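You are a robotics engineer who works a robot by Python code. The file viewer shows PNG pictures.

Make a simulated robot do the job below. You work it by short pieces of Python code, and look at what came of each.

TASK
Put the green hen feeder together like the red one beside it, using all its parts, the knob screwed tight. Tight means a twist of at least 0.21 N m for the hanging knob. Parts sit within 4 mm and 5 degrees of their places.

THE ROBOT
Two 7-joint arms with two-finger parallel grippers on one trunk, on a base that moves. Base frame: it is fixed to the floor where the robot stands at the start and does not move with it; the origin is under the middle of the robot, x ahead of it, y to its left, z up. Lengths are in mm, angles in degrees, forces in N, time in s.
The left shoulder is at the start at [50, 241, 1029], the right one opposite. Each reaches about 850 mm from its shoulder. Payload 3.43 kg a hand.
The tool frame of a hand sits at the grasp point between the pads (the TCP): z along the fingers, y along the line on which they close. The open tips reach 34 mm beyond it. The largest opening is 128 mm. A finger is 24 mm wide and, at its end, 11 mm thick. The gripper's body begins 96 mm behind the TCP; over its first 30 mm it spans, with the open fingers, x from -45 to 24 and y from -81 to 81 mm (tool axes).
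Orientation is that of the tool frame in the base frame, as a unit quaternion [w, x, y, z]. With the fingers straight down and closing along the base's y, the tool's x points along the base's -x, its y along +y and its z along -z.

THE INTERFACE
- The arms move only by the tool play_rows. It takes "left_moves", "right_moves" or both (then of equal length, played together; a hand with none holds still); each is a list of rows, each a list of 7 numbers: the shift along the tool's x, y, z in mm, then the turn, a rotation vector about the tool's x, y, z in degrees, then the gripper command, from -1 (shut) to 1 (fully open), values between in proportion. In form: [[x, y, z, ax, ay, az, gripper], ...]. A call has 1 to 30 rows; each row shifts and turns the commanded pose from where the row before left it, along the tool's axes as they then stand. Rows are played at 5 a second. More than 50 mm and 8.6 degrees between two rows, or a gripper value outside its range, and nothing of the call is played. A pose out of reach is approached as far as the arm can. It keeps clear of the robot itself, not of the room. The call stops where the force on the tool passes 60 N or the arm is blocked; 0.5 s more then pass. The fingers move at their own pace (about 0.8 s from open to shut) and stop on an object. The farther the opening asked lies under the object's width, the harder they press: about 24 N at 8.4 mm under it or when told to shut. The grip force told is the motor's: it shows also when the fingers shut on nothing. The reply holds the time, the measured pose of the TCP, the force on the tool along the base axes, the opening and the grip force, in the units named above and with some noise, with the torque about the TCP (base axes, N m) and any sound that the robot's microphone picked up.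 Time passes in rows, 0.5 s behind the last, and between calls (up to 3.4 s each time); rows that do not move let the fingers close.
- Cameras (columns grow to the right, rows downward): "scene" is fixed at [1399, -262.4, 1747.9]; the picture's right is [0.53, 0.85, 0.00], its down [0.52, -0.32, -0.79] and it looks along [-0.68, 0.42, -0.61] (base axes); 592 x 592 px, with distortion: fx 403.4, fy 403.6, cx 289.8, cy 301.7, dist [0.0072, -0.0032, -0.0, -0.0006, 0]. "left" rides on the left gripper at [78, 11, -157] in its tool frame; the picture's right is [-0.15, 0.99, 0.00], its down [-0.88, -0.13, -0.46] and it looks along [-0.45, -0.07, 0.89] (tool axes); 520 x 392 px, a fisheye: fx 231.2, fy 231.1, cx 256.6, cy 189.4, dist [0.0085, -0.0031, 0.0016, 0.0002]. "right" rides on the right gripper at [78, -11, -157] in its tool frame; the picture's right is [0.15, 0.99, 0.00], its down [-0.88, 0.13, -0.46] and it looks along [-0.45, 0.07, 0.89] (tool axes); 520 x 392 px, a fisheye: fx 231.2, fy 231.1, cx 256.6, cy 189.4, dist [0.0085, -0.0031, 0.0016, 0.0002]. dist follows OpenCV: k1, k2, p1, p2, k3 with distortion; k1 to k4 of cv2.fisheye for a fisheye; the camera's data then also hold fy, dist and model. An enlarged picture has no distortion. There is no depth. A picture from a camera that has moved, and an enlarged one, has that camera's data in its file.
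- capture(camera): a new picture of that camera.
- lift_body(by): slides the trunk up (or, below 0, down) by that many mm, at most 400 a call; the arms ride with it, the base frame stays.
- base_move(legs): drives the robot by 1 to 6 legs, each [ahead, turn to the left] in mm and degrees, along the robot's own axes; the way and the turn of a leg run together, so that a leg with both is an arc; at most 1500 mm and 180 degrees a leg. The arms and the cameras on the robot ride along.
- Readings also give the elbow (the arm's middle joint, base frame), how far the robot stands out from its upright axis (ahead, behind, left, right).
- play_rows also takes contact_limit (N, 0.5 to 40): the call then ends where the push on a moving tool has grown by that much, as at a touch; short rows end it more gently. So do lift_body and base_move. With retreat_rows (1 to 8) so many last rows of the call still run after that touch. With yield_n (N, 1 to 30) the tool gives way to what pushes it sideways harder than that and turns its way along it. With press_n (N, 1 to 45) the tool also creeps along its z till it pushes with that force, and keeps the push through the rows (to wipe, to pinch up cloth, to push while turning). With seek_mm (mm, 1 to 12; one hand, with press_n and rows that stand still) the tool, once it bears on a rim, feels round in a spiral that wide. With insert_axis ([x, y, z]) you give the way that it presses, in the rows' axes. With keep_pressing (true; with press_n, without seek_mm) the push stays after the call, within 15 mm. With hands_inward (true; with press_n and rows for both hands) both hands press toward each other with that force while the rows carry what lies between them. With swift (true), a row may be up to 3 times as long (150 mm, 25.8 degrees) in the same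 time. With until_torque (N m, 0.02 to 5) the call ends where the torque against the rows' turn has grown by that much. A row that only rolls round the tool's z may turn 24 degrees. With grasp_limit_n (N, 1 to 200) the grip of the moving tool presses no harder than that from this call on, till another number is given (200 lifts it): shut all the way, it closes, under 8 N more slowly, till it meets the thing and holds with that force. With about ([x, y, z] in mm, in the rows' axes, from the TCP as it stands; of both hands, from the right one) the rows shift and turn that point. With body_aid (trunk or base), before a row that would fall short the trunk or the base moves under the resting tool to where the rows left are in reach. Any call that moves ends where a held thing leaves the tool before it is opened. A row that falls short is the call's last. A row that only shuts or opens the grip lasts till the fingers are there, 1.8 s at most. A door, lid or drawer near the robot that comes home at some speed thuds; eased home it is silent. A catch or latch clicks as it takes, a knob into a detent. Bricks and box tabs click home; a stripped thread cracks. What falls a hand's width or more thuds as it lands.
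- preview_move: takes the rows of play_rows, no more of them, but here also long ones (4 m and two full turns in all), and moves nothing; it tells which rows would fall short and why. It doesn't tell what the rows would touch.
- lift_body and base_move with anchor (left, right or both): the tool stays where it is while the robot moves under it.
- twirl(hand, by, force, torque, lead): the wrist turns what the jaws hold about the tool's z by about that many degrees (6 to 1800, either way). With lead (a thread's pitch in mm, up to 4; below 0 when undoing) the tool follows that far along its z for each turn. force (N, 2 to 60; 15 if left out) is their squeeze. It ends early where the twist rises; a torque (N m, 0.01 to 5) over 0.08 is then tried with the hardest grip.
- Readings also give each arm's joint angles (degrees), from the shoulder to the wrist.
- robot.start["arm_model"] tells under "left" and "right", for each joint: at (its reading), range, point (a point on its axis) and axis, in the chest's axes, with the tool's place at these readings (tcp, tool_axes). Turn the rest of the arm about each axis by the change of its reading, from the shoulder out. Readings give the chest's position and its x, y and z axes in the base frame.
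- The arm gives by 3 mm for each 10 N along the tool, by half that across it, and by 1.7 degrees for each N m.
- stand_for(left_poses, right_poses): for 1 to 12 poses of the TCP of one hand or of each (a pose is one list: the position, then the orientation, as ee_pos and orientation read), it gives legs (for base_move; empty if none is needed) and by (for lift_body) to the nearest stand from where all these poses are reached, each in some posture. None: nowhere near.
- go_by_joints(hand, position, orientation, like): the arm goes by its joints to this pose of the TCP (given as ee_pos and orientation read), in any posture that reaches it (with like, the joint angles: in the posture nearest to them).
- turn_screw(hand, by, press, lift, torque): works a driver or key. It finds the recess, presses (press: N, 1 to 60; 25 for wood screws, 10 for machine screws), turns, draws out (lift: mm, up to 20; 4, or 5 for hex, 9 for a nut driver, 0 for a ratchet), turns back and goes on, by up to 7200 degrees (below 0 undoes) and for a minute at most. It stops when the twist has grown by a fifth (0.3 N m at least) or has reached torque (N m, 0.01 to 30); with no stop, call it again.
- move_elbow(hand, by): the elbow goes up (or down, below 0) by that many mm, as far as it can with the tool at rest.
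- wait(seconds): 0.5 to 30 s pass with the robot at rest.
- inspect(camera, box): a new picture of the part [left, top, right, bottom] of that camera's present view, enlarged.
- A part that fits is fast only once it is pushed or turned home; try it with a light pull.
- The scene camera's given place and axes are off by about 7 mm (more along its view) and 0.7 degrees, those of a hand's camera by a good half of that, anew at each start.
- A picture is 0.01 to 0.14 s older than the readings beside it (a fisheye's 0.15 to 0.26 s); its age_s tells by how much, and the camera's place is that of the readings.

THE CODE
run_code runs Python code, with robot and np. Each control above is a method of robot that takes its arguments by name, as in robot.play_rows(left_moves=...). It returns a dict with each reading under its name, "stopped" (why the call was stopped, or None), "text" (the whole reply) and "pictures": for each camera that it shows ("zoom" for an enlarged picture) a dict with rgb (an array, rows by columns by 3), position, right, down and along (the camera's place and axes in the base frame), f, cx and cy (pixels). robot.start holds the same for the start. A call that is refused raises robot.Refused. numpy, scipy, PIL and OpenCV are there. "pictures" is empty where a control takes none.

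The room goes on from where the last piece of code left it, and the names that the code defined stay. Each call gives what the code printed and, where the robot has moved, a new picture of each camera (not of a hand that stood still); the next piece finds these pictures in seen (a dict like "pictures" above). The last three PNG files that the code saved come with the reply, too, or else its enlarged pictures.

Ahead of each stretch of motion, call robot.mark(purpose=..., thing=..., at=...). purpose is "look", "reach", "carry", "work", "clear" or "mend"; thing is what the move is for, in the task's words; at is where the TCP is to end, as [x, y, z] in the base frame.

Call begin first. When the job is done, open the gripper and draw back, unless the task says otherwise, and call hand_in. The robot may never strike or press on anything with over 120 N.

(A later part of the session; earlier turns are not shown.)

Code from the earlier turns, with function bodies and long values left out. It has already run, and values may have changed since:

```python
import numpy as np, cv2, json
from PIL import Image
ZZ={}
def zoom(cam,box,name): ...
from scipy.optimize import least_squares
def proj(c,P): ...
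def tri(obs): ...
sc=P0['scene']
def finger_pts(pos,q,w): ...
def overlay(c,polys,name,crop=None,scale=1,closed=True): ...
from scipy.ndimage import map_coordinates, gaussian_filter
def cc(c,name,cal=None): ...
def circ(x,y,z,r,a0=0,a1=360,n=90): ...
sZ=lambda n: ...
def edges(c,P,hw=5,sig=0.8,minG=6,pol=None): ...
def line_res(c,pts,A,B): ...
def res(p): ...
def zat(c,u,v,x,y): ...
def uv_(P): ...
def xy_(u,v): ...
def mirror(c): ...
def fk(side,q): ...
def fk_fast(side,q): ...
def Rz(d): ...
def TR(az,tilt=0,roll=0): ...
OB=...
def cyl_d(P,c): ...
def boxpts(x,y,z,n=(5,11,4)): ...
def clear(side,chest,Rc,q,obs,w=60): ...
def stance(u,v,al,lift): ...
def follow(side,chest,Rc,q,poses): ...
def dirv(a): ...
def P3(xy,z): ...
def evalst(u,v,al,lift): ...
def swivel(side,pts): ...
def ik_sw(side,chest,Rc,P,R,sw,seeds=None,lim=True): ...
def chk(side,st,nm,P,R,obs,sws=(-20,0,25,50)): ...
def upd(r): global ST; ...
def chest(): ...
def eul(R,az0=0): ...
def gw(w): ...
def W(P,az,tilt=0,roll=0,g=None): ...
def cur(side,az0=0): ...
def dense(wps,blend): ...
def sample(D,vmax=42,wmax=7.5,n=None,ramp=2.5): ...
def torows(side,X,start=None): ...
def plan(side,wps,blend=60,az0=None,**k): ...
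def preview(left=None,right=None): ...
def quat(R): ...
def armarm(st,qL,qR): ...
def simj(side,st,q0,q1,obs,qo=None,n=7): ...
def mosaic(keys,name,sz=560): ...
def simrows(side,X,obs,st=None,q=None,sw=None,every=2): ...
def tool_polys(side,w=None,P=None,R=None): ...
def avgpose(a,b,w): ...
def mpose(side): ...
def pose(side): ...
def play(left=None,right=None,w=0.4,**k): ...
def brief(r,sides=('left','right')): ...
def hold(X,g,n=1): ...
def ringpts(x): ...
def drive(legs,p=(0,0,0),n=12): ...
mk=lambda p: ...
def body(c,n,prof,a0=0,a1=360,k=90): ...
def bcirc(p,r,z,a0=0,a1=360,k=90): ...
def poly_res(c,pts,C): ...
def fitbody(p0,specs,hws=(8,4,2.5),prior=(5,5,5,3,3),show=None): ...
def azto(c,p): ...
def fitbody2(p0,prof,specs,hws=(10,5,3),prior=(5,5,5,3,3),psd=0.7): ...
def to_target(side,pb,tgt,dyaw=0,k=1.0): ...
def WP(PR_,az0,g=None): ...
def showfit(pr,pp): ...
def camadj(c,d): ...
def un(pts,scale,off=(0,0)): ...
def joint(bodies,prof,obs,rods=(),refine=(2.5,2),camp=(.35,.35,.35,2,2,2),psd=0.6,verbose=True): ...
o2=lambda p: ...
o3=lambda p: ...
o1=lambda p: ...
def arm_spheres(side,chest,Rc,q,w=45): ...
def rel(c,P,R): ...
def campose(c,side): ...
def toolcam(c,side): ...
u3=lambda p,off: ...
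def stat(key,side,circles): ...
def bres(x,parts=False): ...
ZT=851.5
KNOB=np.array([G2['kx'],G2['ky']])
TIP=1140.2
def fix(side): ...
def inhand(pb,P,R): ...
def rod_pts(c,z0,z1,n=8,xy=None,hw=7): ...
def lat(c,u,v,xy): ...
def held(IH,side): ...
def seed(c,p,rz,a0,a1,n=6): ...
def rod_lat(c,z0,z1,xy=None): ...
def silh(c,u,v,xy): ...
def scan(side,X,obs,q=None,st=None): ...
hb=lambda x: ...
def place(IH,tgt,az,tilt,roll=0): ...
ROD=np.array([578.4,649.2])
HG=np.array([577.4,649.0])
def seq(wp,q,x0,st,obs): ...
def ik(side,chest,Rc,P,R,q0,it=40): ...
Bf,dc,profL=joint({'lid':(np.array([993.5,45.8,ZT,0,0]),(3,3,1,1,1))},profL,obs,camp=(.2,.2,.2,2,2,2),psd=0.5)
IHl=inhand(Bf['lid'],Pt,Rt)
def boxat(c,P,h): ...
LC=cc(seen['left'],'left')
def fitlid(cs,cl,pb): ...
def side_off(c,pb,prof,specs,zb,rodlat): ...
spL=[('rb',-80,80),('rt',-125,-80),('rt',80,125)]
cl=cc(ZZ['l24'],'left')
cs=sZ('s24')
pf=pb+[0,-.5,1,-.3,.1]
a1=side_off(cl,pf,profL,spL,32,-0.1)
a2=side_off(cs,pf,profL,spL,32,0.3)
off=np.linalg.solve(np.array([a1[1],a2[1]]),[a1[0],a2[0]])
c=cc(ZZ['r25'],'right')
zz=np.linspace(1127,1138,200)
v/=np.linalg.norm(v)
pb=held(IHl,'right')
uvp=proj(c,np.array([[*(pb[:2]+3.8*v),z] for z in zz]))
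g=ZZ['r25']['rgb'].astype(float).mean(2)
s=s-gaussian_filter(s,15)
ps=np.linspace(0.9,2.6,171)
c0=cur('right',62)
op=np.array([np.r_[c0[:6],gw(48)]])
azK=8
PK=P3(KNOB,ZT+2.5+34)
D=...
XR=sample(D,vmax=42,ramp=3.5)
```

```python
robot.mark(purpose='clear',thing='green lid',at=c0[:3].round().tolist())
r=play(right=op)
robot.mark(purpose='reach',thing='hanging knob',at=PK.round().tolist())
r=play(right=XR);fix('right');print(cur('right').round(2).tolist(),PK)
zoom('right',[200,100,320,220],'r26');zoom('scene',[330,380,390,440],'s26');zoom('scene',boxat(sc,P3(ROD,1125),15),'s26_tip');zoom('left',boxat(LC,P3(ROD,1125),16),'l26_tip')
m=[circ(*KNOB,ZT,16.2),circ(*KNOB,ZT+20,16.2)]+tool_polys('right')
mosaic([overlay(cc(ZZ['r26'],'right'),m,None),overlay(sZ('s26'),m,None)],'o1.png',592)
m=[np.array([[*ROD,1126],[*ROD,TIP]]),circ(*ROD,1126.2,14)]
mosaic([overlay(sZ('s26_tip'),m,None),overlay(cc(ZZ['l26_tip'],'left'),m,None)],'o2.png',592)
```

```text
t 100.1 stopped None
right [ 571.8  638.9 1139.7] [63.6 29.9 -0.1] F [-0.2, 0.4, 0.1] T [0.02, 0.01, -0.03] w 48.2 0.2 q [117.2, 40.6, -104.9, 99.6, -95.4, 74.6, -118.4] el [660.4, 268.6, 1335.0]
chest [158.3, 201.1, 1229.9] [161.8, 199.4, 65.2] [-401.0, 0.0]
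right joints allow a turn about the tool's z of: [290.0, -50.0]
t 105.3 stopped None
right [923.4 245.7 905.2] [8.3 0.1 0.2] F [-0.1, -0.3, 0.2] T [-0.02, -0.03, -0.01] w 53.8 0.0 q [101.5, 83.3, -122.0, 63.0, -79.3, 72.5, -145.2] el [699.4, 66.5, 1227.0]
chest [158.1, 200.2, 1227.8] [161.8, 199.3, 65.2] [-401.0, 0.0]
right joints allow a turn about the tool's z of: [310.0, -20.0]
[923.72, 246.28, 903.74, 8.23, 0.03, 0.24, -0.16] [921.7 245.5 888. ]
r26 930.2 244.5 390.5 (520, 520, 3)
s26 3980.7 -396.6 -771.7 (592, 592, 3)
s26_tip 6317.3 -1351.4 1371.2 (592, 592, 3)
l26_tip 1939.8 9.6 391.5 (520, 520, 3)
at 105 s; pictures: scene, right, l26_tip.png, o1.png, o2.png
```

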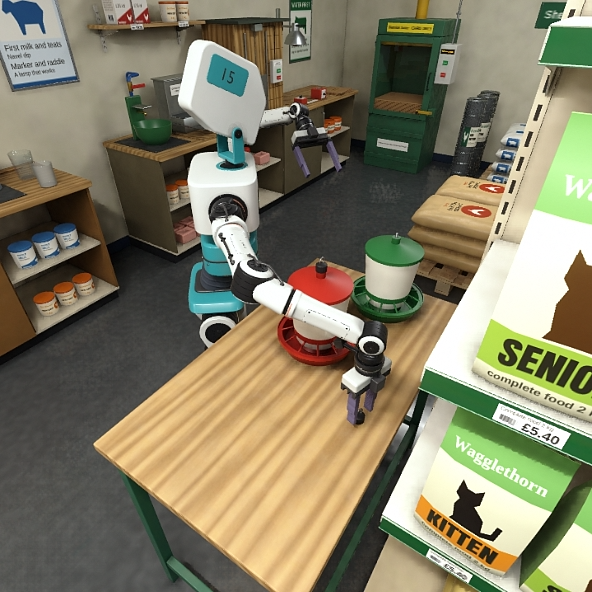

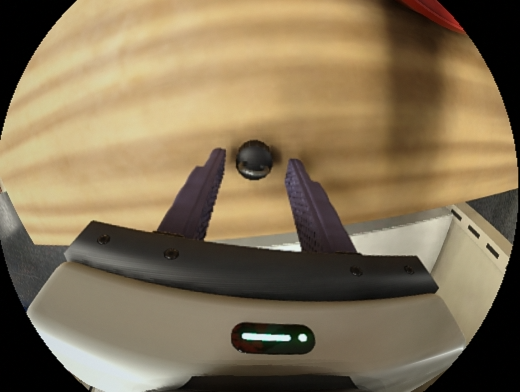

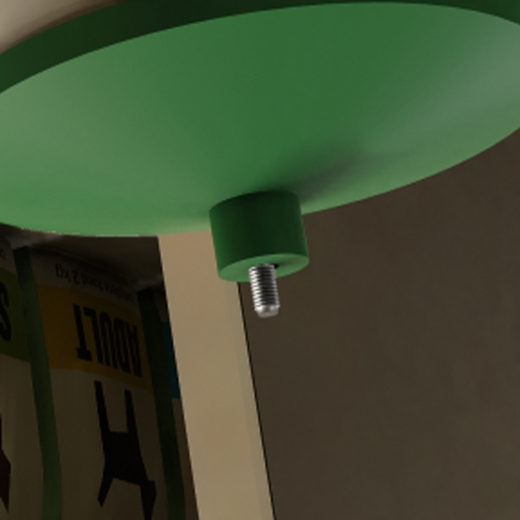

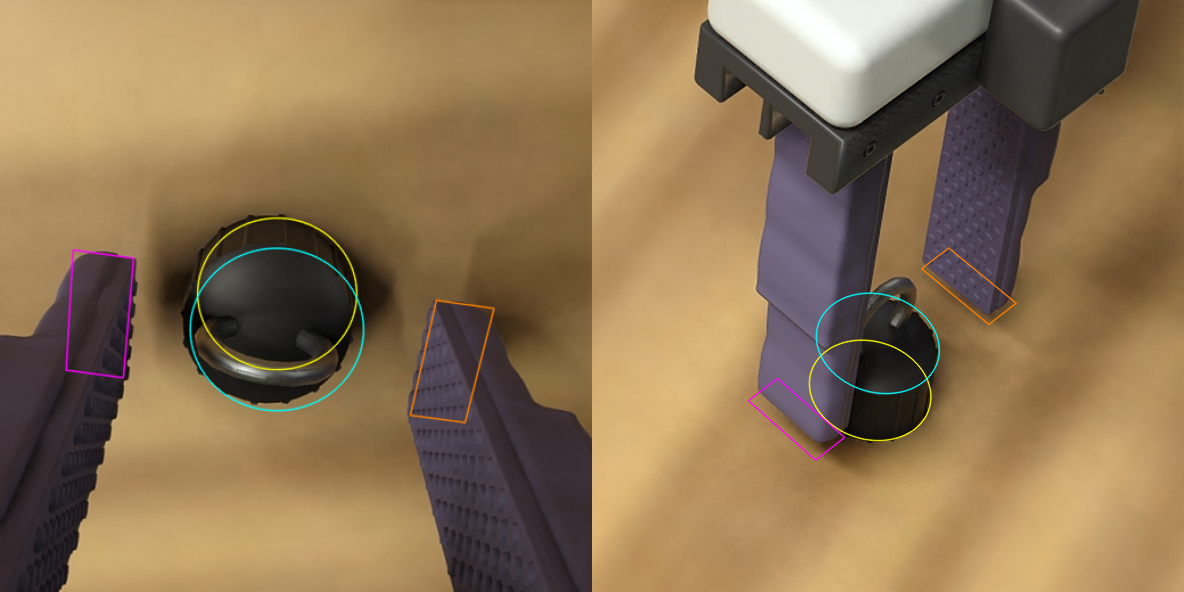

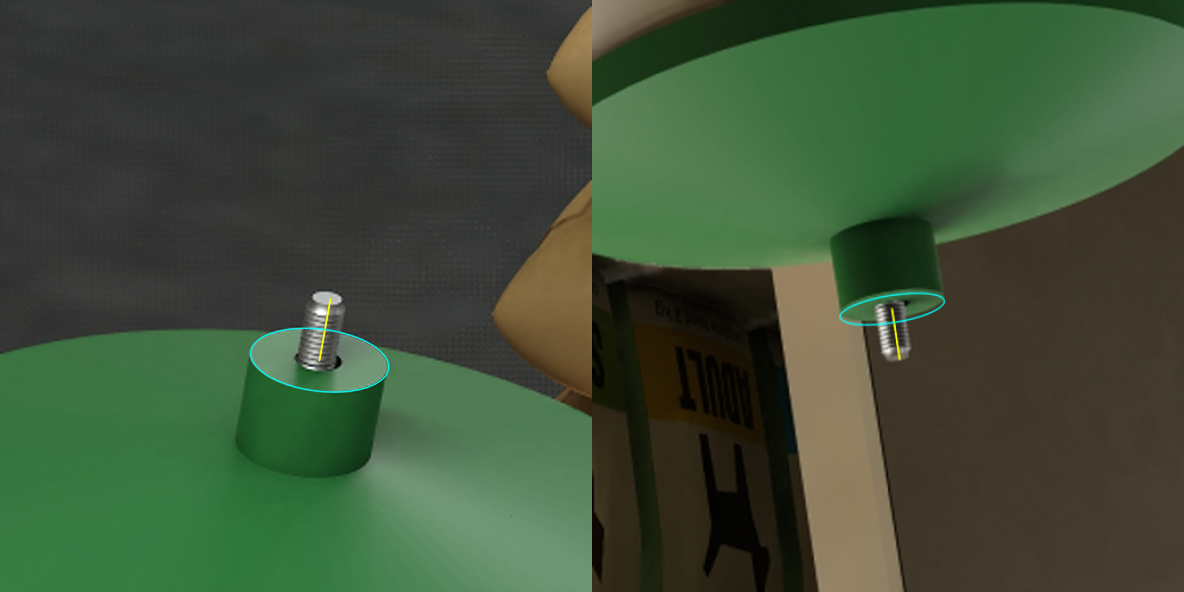

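```python
cr=cc(ZZ['r26'],'right');cs=sZ('s26')
Image.fromarray(cv2.resize(ZZ['s26']['rgb'][240:480,140:460],None,fx=3.5,fy=3.5,interpolation=cv2.INTER_CUBIC)).save('o1.png')
Image.fromarray(cv2.resize(np.clip(ZZ['r26']['rgb'][170:380,130:350]*1.7,0,255).astype(np.uint8),None,fx=4,fy=4,interpolation=cv2.INTER_CUBIC)).save('o2.png')
print(proj(cs,finger_pts(pose('right')[0],quat(pose('right')[1]),55.8)).round(1))
```

```text
[[252.9 436.3]
 [185.7 377.5]
 [156.7 399.6]
 [223.8 459.1]
 [395.7 324.6]
 [328.3 268.8]
 [355.5 248.1]
 [422.9 303.3]]
at 105 s; pictures: o1.png, o2.png
```

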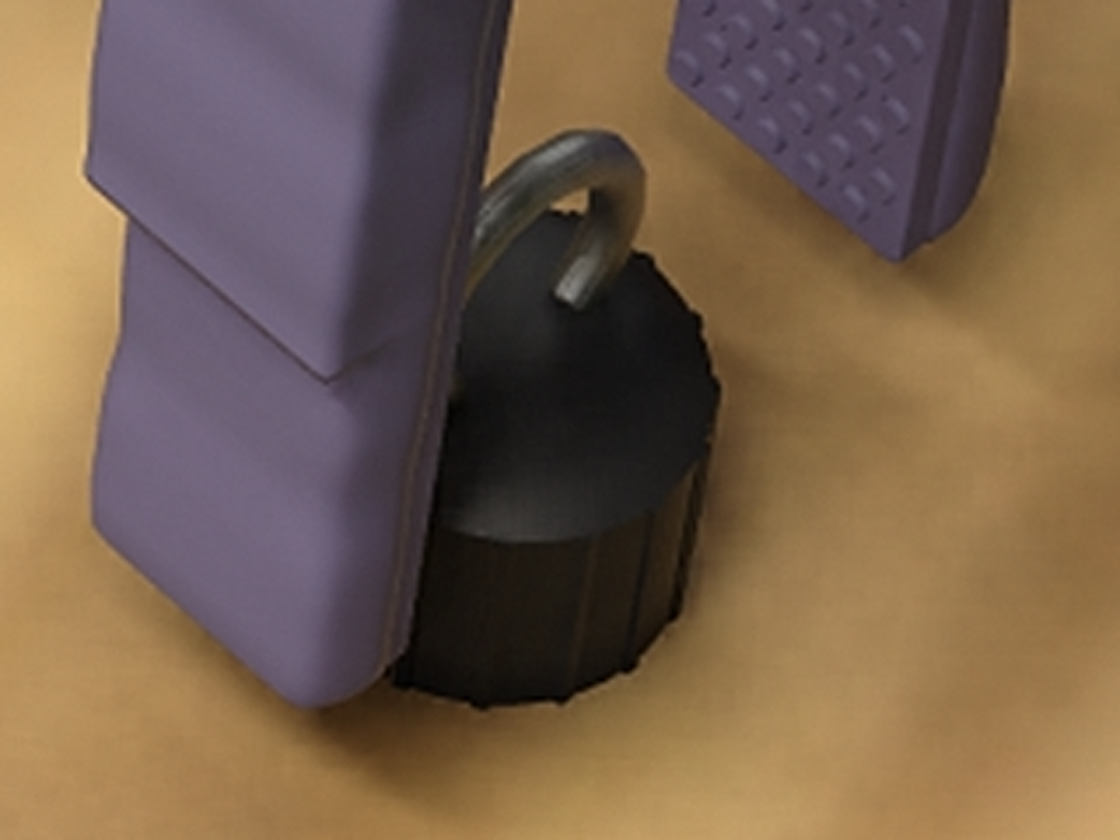

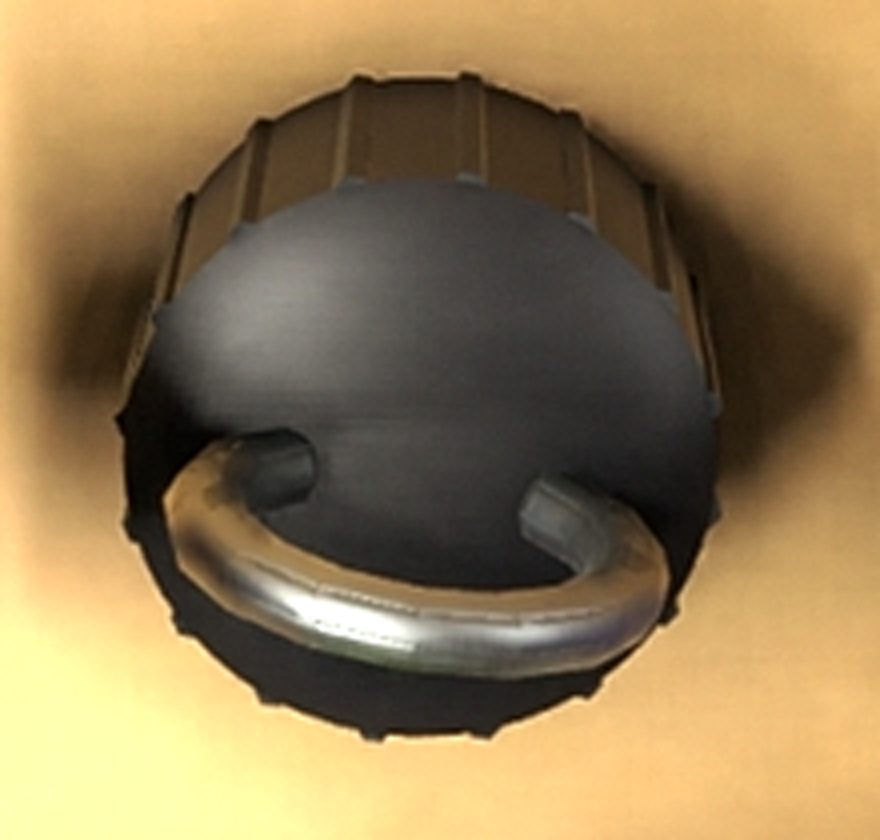

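```python
ks=lambda p:un(p,3.5,(140,240));kr=lambda p:un(p,4,(130,170))
topS=ks([(600,219),(680,287),(715,420),(640,515),(520,540),(450,532)]);botS=ks([(440,697),(520,704),(600,688),(660,645)])
topR=kr([(125,470),(152,575),(220,665),(320,722),(430,735),(540,720),(635,660),(700,560),(720,460),(410,178),(300,200),(530,193),(200,268)]);botR=kr([(415,77),(305,96),(520,90),(610,148)])
Pc_,Rc2=campose(ZZ['r26'],'right')
def rk(x):
    d=x[:6];c=camadj(cr,d);P,R=campose(camadj(ZZ['r26'],d),'right');kx,ky,kz,r_,h=x[6:]
    T=circ(kx,ky,kz+h,r_,-5,365,371);B=circ(kx,ky,kz,r_,-5,365,371);w=(53.8+2.0)/2
    f=[P+R@[-11.8,w,33.9],P+R@[11.8,w,33.9],P+R@[-11.8,-w,33.9]]
    return np.concatenate([poly_res(cs,topS,T),poly_res(cs,botS,B),poly_res(c,topR,T)*2,poly_res(c,botR,B)*2,(proj(cs,f)-ks([(897,263),(667,76),(409,646)])).ravel()/1.3,d/[.15,.15,.15,2,2,2],[(kz-ZT)/1,(r_-16)/.3,(h-20)/.5]])
o=least_squares(rk,[0,0,0,0,0,0,*KNOB,ZT,16,20]);print(o.x.round(2).tolist(),o.fun.round(1).tolist())
P,R=campose(camadj(ZZ['r26'],o.x[:6]),'right');dK=o.x[6:9]-P;print('knob base - TCP',dK.round(2),eul(R).round(2))
print(np.sqrt(np.diag(np.linalg.inv(o.jac.T@o.jac))).round(2))
```

```text
[0.02, 0.05, 0.05, -0.66, 1.12, 2.55, 921.47, 245.18, 850.86, 16.15, 19.88] [1.0, 0.2, -0.0, -0.3, -0.6, 0.7, -0.1, -0.4, 0.6, 1.2, -0.8, -0.5, 0.3, 0.2, -1.9, 1.5, 1.3, -0.7, -0.7, -0.5, 0.3, 1.5, 0.2, -1.3, 1.9, 0.4, -1.9, 1.6, -0.4, 1.1, -1.4, -0.9, 1.3, 0.1, 0.3, 0.3, -0.3, 0.6, 1.3, -0.6, 0.5, -0.2]
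knob base - TCP [ -1.49  -2.42 -55.11] [ 8.27 -0.03  0.22]
[0.14 0.13 0.14 0.62 0.67 0.86 0.45 0.51 0.85 0.04 0.22]
at 105 s; pictures: none, as the robot has not moved
```

```python
c0=cur('right');tg=c0+[-1.5,-2.4,-17.4,0,-c0[4],-c0[5],0];tg[6]=gw(46)
XG=plan('right',[tg],vmax=10);r=play(right=XG);fix('right');print((cur('right')-c0).round(2).tolist())
def knob_in_tool(key,guess):
    zoom('right',[215,115,305,205],key);c=cc(toolcam(ZZ[key],'right'),'right');x=np.array(guess,float)
    C=lambda x,z,a0,a1,n:circ(x[0],x[1],x[2]-z,16.2,a0,a1,n)
    for hw in(8,4,3):
        E=[edges(c,C(x,20,120,240,40),hw=hw,minG=2),edges(c,C(x,0,-40,40,30),hw=hw,minG=2),edges(c,C(x,20,-40,40,30),hw=hw,minG=1)]
        f=lambda y:np.concatenate([poly_res(c,E[0],C(y,20,90,270,200)),poly_res(c,E[1],C(y,0,-70,70,200)),poly_res(c,E[2],C(y,20,-70,70,200)),[(y[2]-guess[2])/.15]])
        x=least_squares(f,x,loss='soft_l1').x
    return x,overlay(c,[C(x,20,0,360,90),C(x,0,0,360,90)],None)
P,R=pose('right');dz=55.1-(c0[2]-P[2])
x,im=knob_in_tool('r27',[0,0,dz]);print('knob base in tool',x.round(2));Image.fromarray(im).save('o1.png')
```

```text
t 106.7 stopped None
right [921.5 243.1 888.7] [ 8.3  0.4 -0.1] F [-0.8, 0.1, 0.0] T [-0.01, 0.0, -0.01] w 46.2 0.0 q [99.1, 83.6, -122.6, 63.6, -78.2, 69.2, -145.4] el [699.9, 65.9, 1226.4]
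chest [158.1, 200.2, 1227.8] [161.8, 199.3, 65.2] [-401.0, 0.0]
right joints allow a turn about the tool's z of: [320.0, -20.0]
[-2.28, -3.99, -16.05, 0.09, 0.33, -0.33, -0.12]
r27 1273.8 239.6 431.6 (520, 520, 3)
knob base in tool [-0.68 -0.15 39.05]
at 107 s; pictures: scene, right, r27.png, o1.png
```

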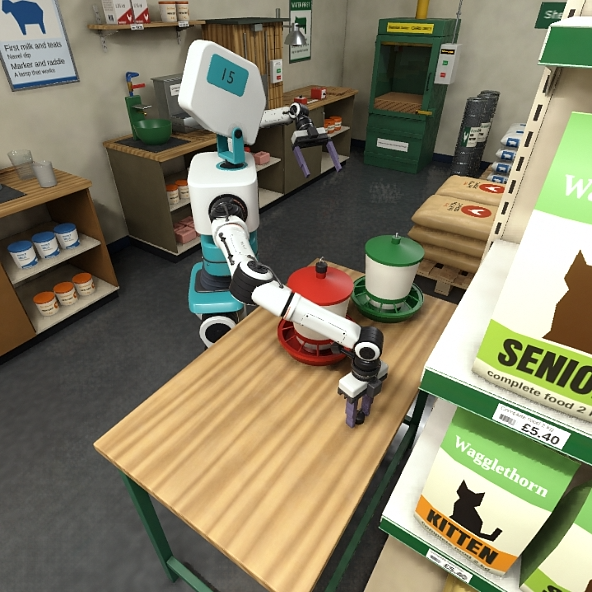

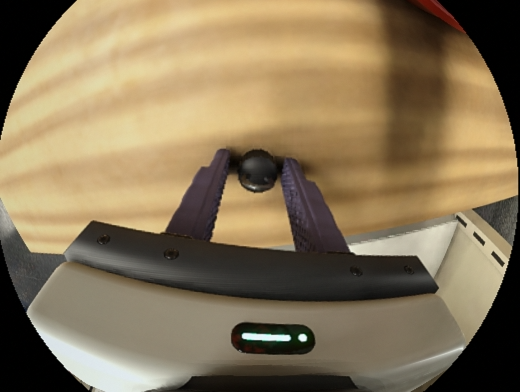

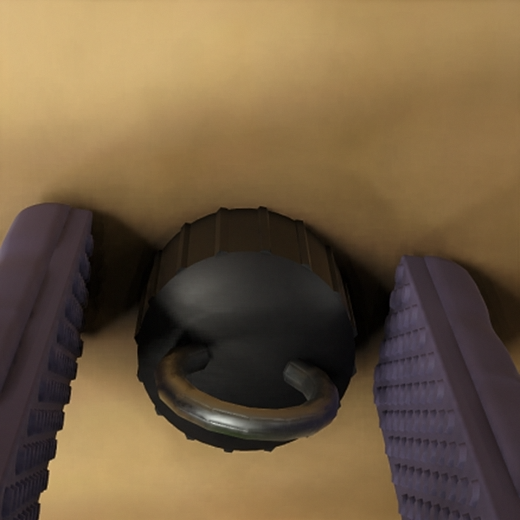

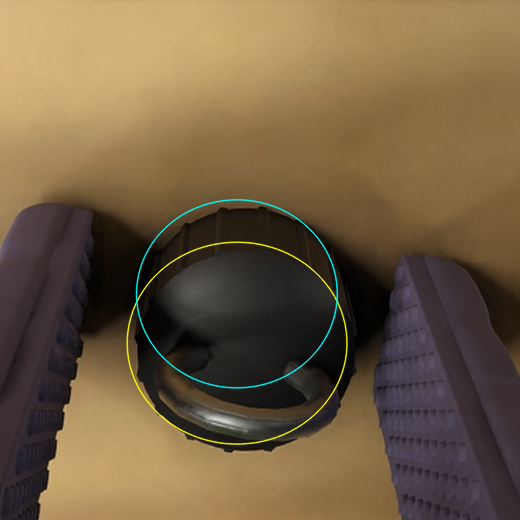

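```python
x,im=knob_in_tool('r27',[-2.0,1.2,39.0]);print('knob base in tool',x.round(2));Image.fromarray(im).save('o1.png')
```

```text
r27 1273.8 239.6 431.6 (520, 520, 3)
knob base in tool [-1.77  1.47 39.08]
at 107 s; pictures: r27.png, o1.png
```

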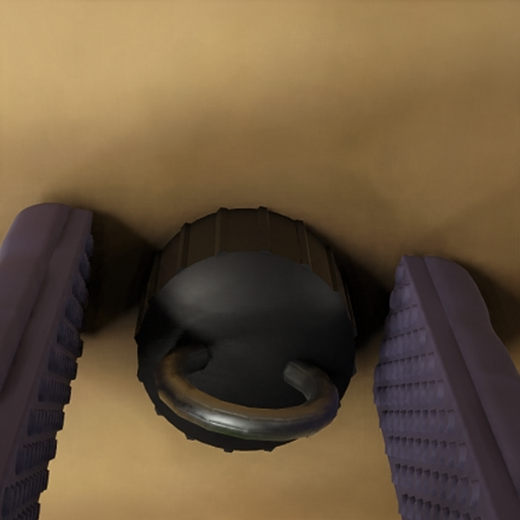

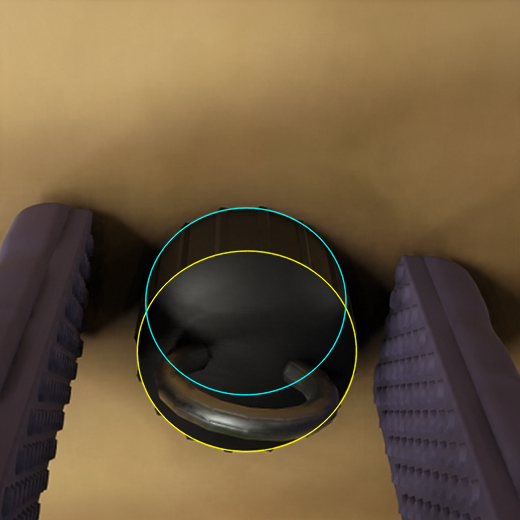

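```python
P,R=pose('right');c0=cur('right');x1=c0.copy();x1[:3]+=R@[-1.6,1.3,1.0]
XG=hold(hold(np.array([x1]),x1[6]),-1)
r=play(right=XG);fix('right');print((cur('right')-c0).round(2).tolist())
dz=39.08-(c0[2]-pose('right')[0][2])
x,im=knob_in_tool('r28',[0,0,dz]);print('knob base in tool',x.round(2));Image.fromarray(im).save('o1.png')
```

```text
t 108.3 stopped None
right [921.6 243.3 885.8] [ 8.4  0.1 -0.1] F [0.3, 0.3, -0.7] T [0.02, 0.03, -0.02] w 31.2 24.0 q [98.5, 83.0, -122.6, 62.6, -77.2, 69.0, -146.0] el [699.6, 67.4, 1225.1]
chest [158.1, 200.2, 1227.8] [161.8, 199.3, 65.2] [-401.0, 0.0]
right joints allow a turn about the tool's z of: [320.0, -20.0]
[0.43, 1.23, -1.34, -0.05, -0.22, -0.13, -0.72]
r28 1273.8 239.6 431.6 (520, 520, 3)
knob base in tool [-6.400e-01  1.000e-02  3.775e+01]
at 108 s; pictures: scene, right, r28.png, o1.png
```

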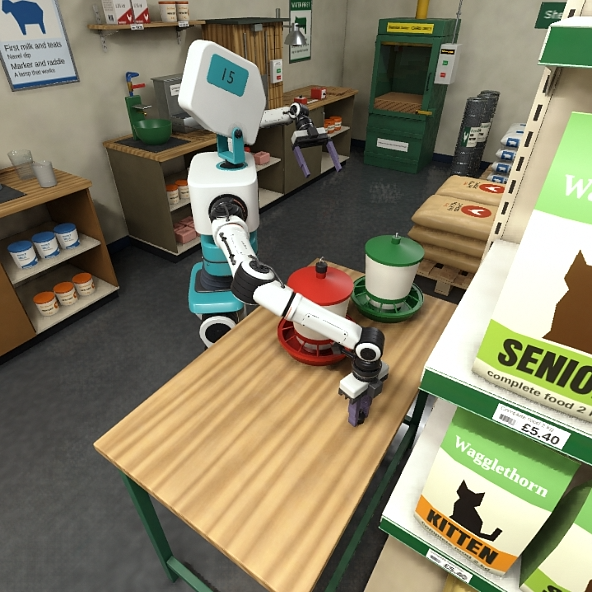

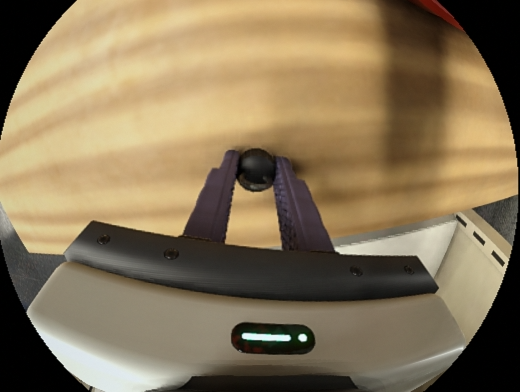

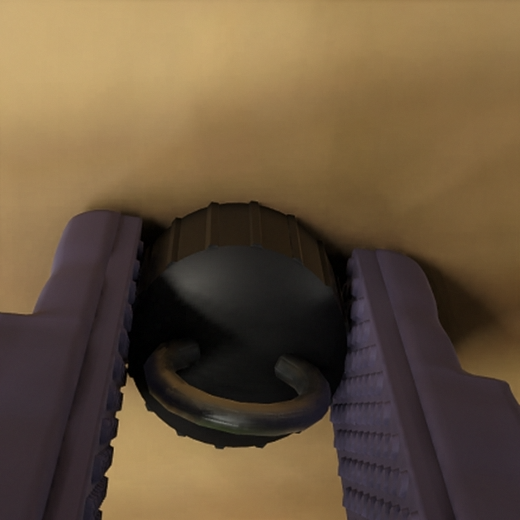

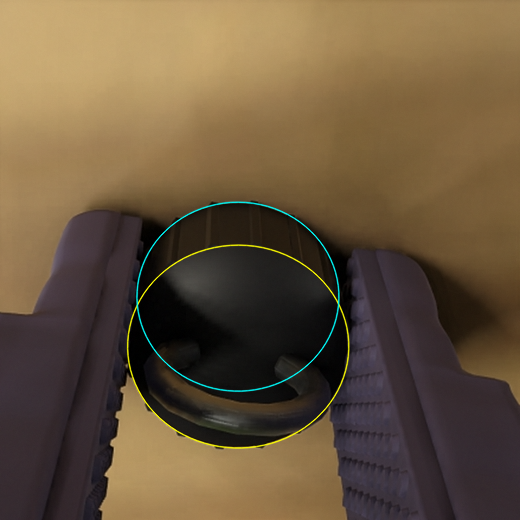

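```python
IHk=(np.array([-0.6,0,37.75]),np.array([0,0,-1.]))
tp,e=tri([(sZ('s26_tip'),327,299),(cc(ZZ['l26_tip'],'left'),267.5,313)]);print(tp,e)
ROD=tp[:2].copy();OB['rod']=[(*ROD,4,847,1141)]
azN=-20;Tk=place(IHk,P3(ROD,TIP+8),azN,0)
c0=cur('right')
XR=plan('right',[W(c0[:3]+[-12,15,215],5,0),W(Tk[0]+[95,-110,30],azN+5,0),WP((Tk[0]+[0,0,22],Tk[1]),azN),WP(Tk,azN)],blend=[130,80,14],vmax=42,ramp=4);print(len(XR))
r=preview(right=XR);rows,q=scan('right',XR,['red','hopper','rod']);print(XR[-7:,:3]-Tk[0])
```

```text
[ 577.83073356  648.77845559 1139.73524236] [0.25350806853031876, 0.2535080685301311]
22
every row is in reach
red [121, 124, 125, 128, 131, 132, 132, 131, 127, 101, 80, 69, 71, 81, 97, 96, 93, 90, 91, 92, 87, 86] fing
hopper [356, 354, 352, 349, 344, 335, 323, 305, 281, 244, 208, 174, 143, 118, 100, 92, 81, 58, 49, 46, 34, 29] fing
rod [447, 446, 444, 441, 435, 422, 403, 378, 349, 317, 287, 259, 222, 185, 149, 115, 81, 53, 38, 39, 31, 28] fing
shelf [103, 103, 104, 105, 106, 110, 115, 121, 128, 136, 145, 154, 162, 171, 180, 190, 200, 211, 220, 226, 227, 227] body
e [0, 0, 0, 0, 0, 0, 0, 0, 0, 0, 0, 0, 0, 0, 0, 0, 0, 0, 0, 0, 0, 0] 
[115.0, 19.0, -101.0, 50.0, -71.0, 103.0, -64.0] 12
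[[  95.02792927 -110.30524571   23.12876734]
 [  68.61191129  -79.50005695   26.40049191]
 [  42.03330589  -48.67014366   25.53964681]
 [  18.77436918  -21.73874326   23.58099951]
 [   2.67800018   -3.10084231   19.27440364]
 [   0.            0.            5.09117154]
 [   0.            0.            0.        ]]
at 108 s; pictures: scene
```

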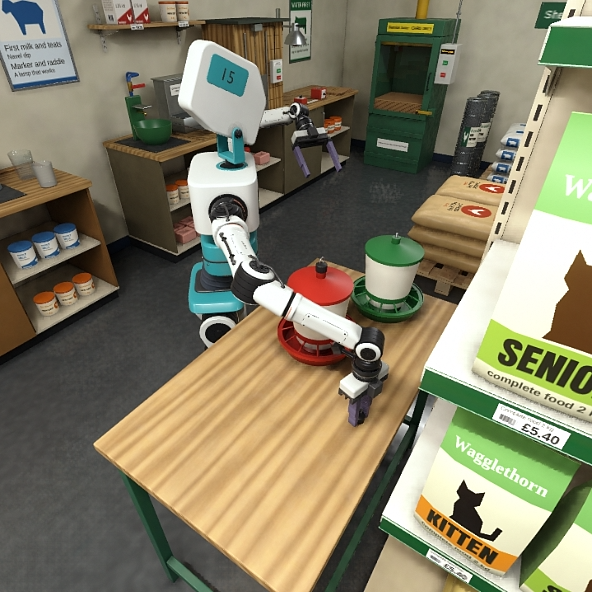

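```python
robot.mark(purpose='carry',thing='hanging knob',at=(Tk[0]-[0,0,9]).round().tolist())
r=play(right=XR);fix('right');pb=held(IHk,'right');print(pb.round(2).tolist(),ROD)
zoom('scene',boxat(sc,P3(ROD,1148),15),'s29');zoom('left',boxat(LC,P3(ROD,1148),16),'l29')
x,im=knob_in_tool('r29',[-.6,0,37.75]);print('knob base in tool',x.round(2))
m=[bcirc(pb,16.2,0),bcirc(pb,16.2,20),np.array([[*ROD,1126],[*ROD,TIP]])]
overlay(sZ('s29'),m,'o1.png',scale=1.7);overlay(cc(ZZ['l29'],'left'),m,'o2.png',crop=[130,130,390,390],scale=4);
```

```text
t 113.3 stopped None
right [ 576.1  651.3 1185.7] [-20.1  -0.    0.5] F [0.2, -0.4, 0.0] T [0.0, 0.0, 0.0] w 31.2 23.6 q [114.3, 18.6, -101.6, 49.0, -70.0, 102.8, -64.3] el [584.9, 363.2, 1348.3]
chest [159.0, 200.2, 1230.6] [161.8, 199.3, 65.2] [-401.0, 0.0]
right joints allow a turn about the tool's z of: [240.0, -110.0]
[577.34, 650.44, 1147.21, -0.39, 0.14] [577.83073356 648.77845559]
s29 6317.3 -1367.5 1465.1 (592, 592, 3)
l29 1939.8 1.5 314.5 (520, 520, 3)
r29 1273.8 239.6 431.6 (520, 520, 3)
knob base in tool [-0.72 -0.07 37.84]
at 113 s; pictures: scene, right, r29.png, o1.png, o2.png
```

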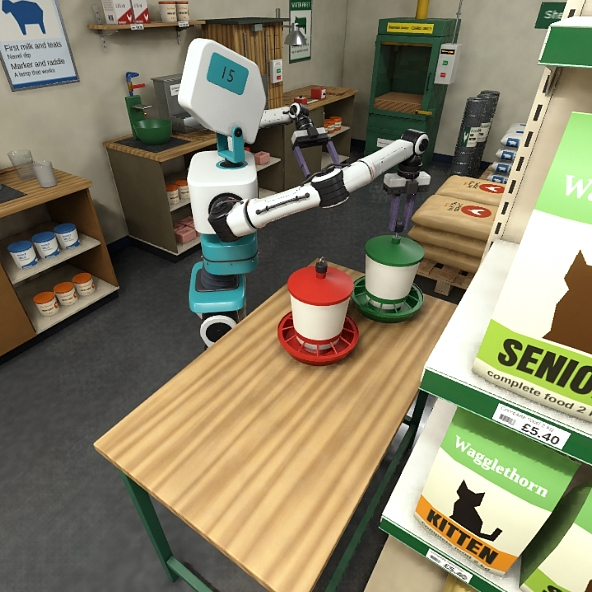

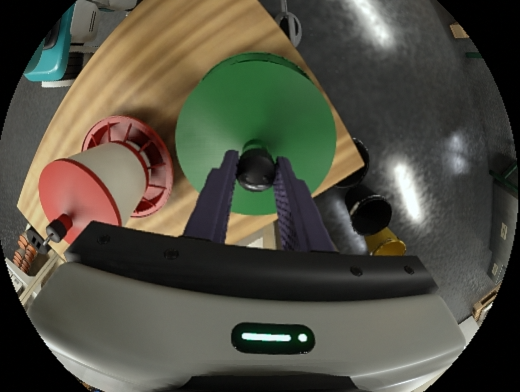

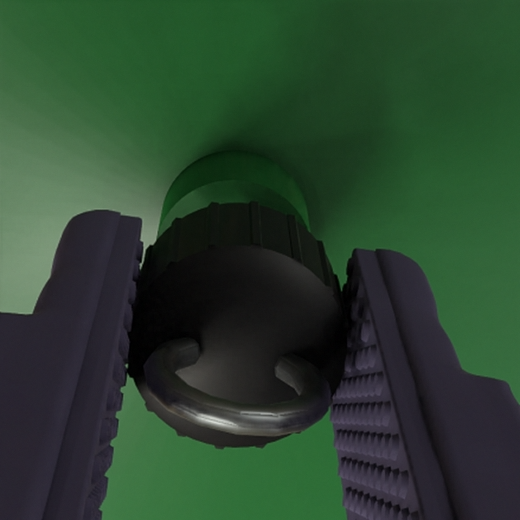

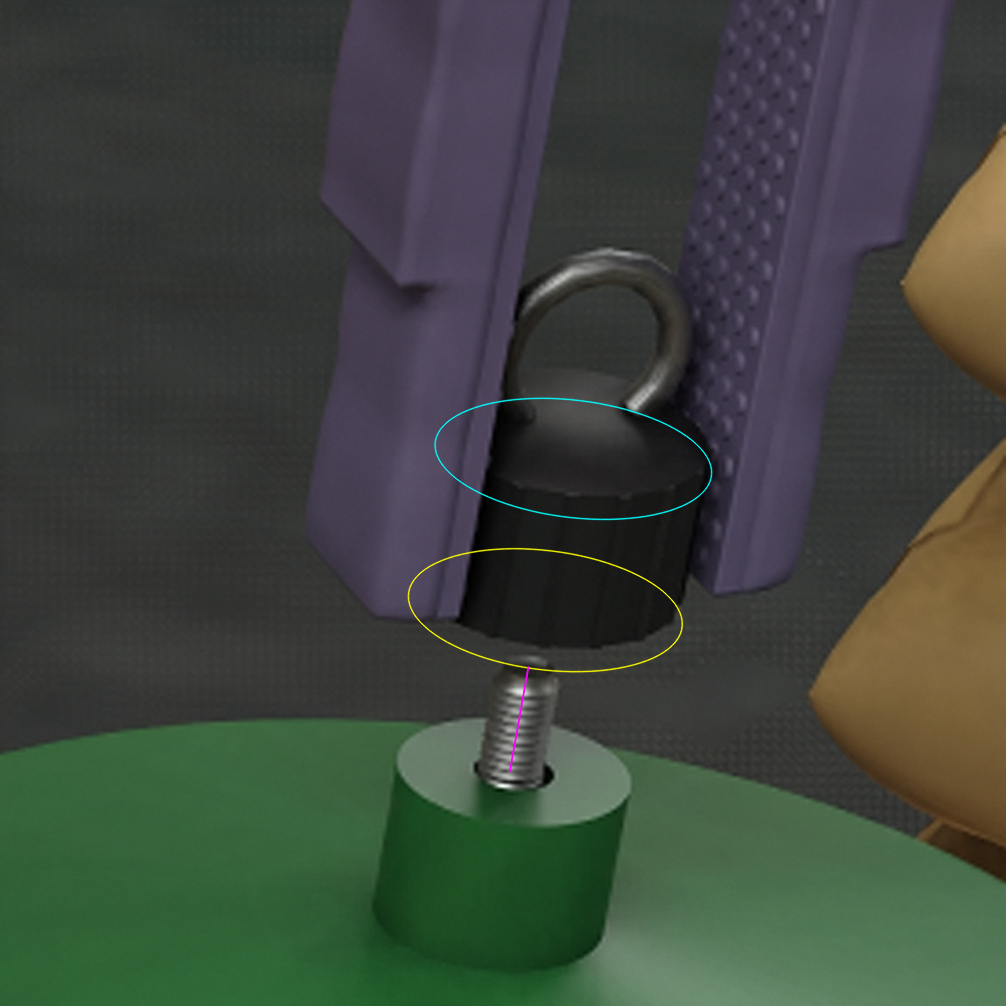

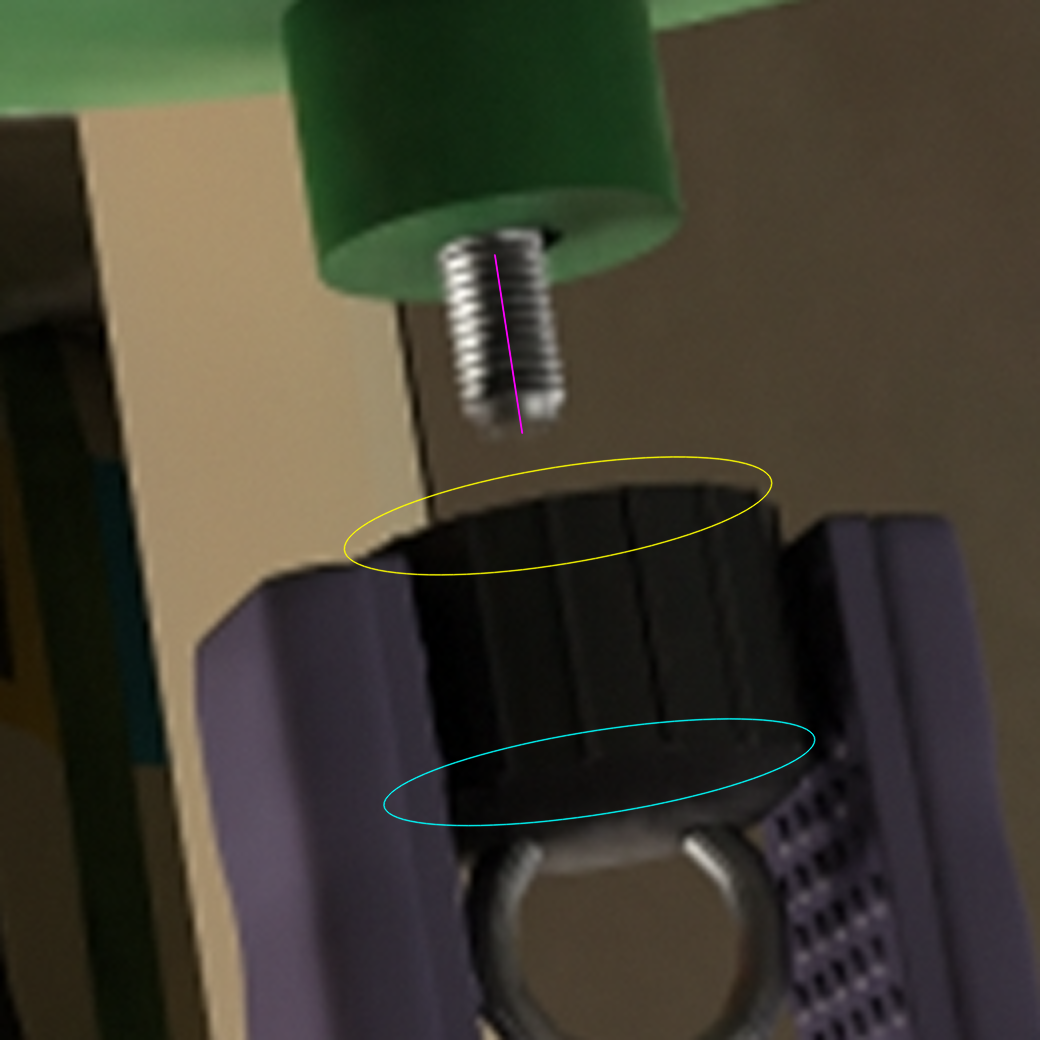

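```python
def fit_knob(keyS,keyL,pb,show=True):
    cs=sZ(keyS);cl=cc(ZZ[keyL],'left');res=[];ims=[]
    for c in(cs,cl):
        a=azto(c,pb);v=c['position'][:2]-pb[:2];t=np.array([-v[1],v[0]])/np.linalg.norm(v)
        s=1 if proj(c,[P3(pb[:2]+t*16,pb[2])])[0,0]>proj(c,[P3(pb[:2]-t*16,pb[2])])[0,0] else -1
        x=pb[:3].copy()
        for hw in(9,5,3):
            E1=edges(c,circ(*x,16.2,*((a-25,a+60) if s>0 else(a-60,a+25)),25),hw=hw,minG=1.5)
            E2=edges(c,np.array([[*(x[:2]+s*t*16.2),z] for z in x[2]+np.linspace(1,4,5)]),hw=min(hw,5),minG=1.5)
            f=lambda y:np.concatenate([poly_res(c,E1,circ(*y,16.2,a-100,a+100,200)),line_res(c,E2,P3(y[:2]+s*t*16.35,y[2]),P3(y[:2]+s*t*16.35,y[2]+10)) if len(E2) else [],[(y[:2]-pb[:2])@v/np.linalg.norm(v)/.3]])
            x=least_squares(f,x,loss='soft_l1').x
        rl=rod_lat(c,1129,1136);l,tt=lat(c,*proj(c,[x])[0],ROD);print(x.round(2),'lat',round(l,2),'rod',rl,len(E1),len(E2));res.append((l-rl[1],tt,x[2]))
        ims.append(overlay(c,[circ(*x,16.2),circ(x[0],x[1],x[2]+20,16.2)],None,crop=[150,200,450,500] if c is cs else [180,150,380,350],scale=2 if c is cs else 3))
    if show: Image.fromarray(np.hstack(ims)).save('o1.png')
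    off=np.linalg.solve(np.array([res[0][1],res[1][1]]),[res[0][0],res[1][0]]);print('knob - rod',off.round(2),'z',res[0][2].round(1),res[1][2].round(1));return off,res
off,res_=fit_knob('s29','l29',pb+[0,.3,2.6,0,0])
c=cc(toolcam(ZZ['r29'],'right'),'right');zb=37.8+(1149.8-1126)
x=np.array([0,-1.5,zb])
for hw in(8,4):
    E=[edges(c,circ(x[0],x[1],x[2],14,-55,55,30),hw=hw,minG=1),edges(c,circ(x[0],x[1],x[2]+20.5,14,-55,55,30),hw=hw,minG=1)]
    x=least_squares(lambda y:np.concatenate([poly_res(c,E[0],circ(y[0],y[1],y[2],14,-80,80,200)),poly_res(c,E[1],circ(y[0],y[1],y[2]+20.5,14,-80,80,200)),[(y[2]-zb)/.1]]),x,loss='soft_l1').x
print('boss in tool',x.round(2),'-> knob - boss (base)',(pose('right')[1]@([-.7,0,0]-x*[1,1,0])).round(2))
overlay(c,[circ(*x,14),circ(x[0],x[1],x[2]+20.5,14)],'o2.png');
```

```text
[ 576.8   650.25 1150.13] lat -0.22 rod (array([ 3.75, -3.9 ]), -0.08) 25 5
[ 577.34  650.3  1149.27] lat 1.52 rod (array([ 2.98, -2.26]), 0.36) 25 5
knob - rod [-0.87  1.17] z 1150.1 1149.3
boss in tool [-0.84 -2.43 61.6 ] -> knob - boss (base) [ 0.7   2.33 -0.02]
at 113 s; pictures: o1.png, o2.png
```

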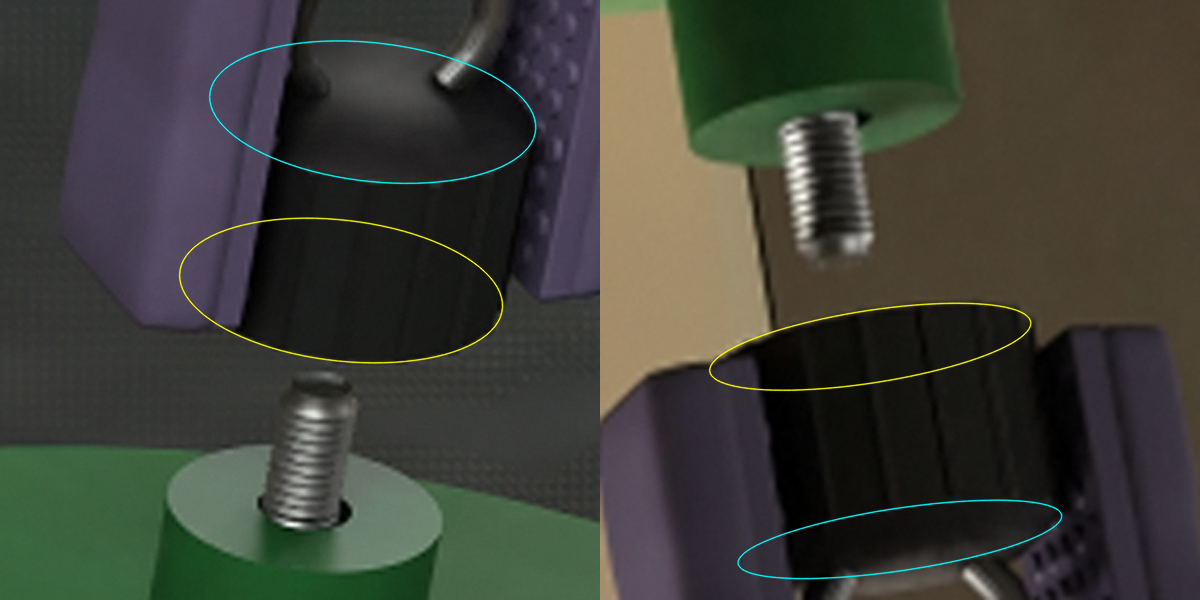

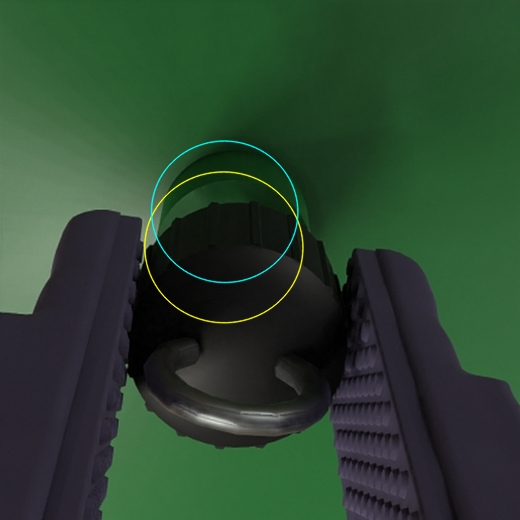

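```python
P,R=pose('right');kb=P+R@IHk[0];c0=cur('right',azN)
Tn=place(IHk,kb+[1.3,-1.6,-7],c0[3],0)
XG=plan('right',[WP(Tn,azN)],vmax=6);r=play(right=XG);fix('right');pb=held(IHk,'right');print(pb.round(2).tolist(),ROD)
zoom('scene',boxat(sc,P3(ROD,1148),15),'s30');zoom('left',boxat(LC,P3(ROD,1148),16),'l30')
off,res_=fit_knob('s30','l30',pb+[0,0,2.5,0,0])
```

```text
t 114.2 stopped None
right [ 580.2  649.5 1178.1] [-20.    0.1  -0. ] F [0.8, 0.5, -0.3] T [-0.02, -0.02, 0.0] w 31.2 23.8 q [114.0, 20.1, -101.7, 51.5, -70.5, 101.5, -63.5] el [594.3, 357.2, 1350.1]
chest [159.0, 200.3, 1230.6] [161.8, 199.4, 65.2] [-401.0, 0.0]
right joints allow a turn about the tool's z of: [240.0, -110.0]
[582.87, 649.57, 1141.12, -0.04, -0.14] [577.83073356 648.77845559]
s30 6317.3 -1367.5 1465.1 (592, 592, 3)
l30 1939.8 1.5 314.5 (520, 520, 3)
[ 583.37  650.01 1144.23] lat -4.95 rod (array([ 3.75, -2.99]), 0.38) 9 4
[ 582.87  649.12 1143.75] lat 0.4 rod (array([ 3.4, -2.3]), 0.55) 25 4
knob - rod [ 7.36 -0.23] z 1144.2 1143.7
at 114 s; pictures: scene, right, s30.png, l30.png, o1.png
```

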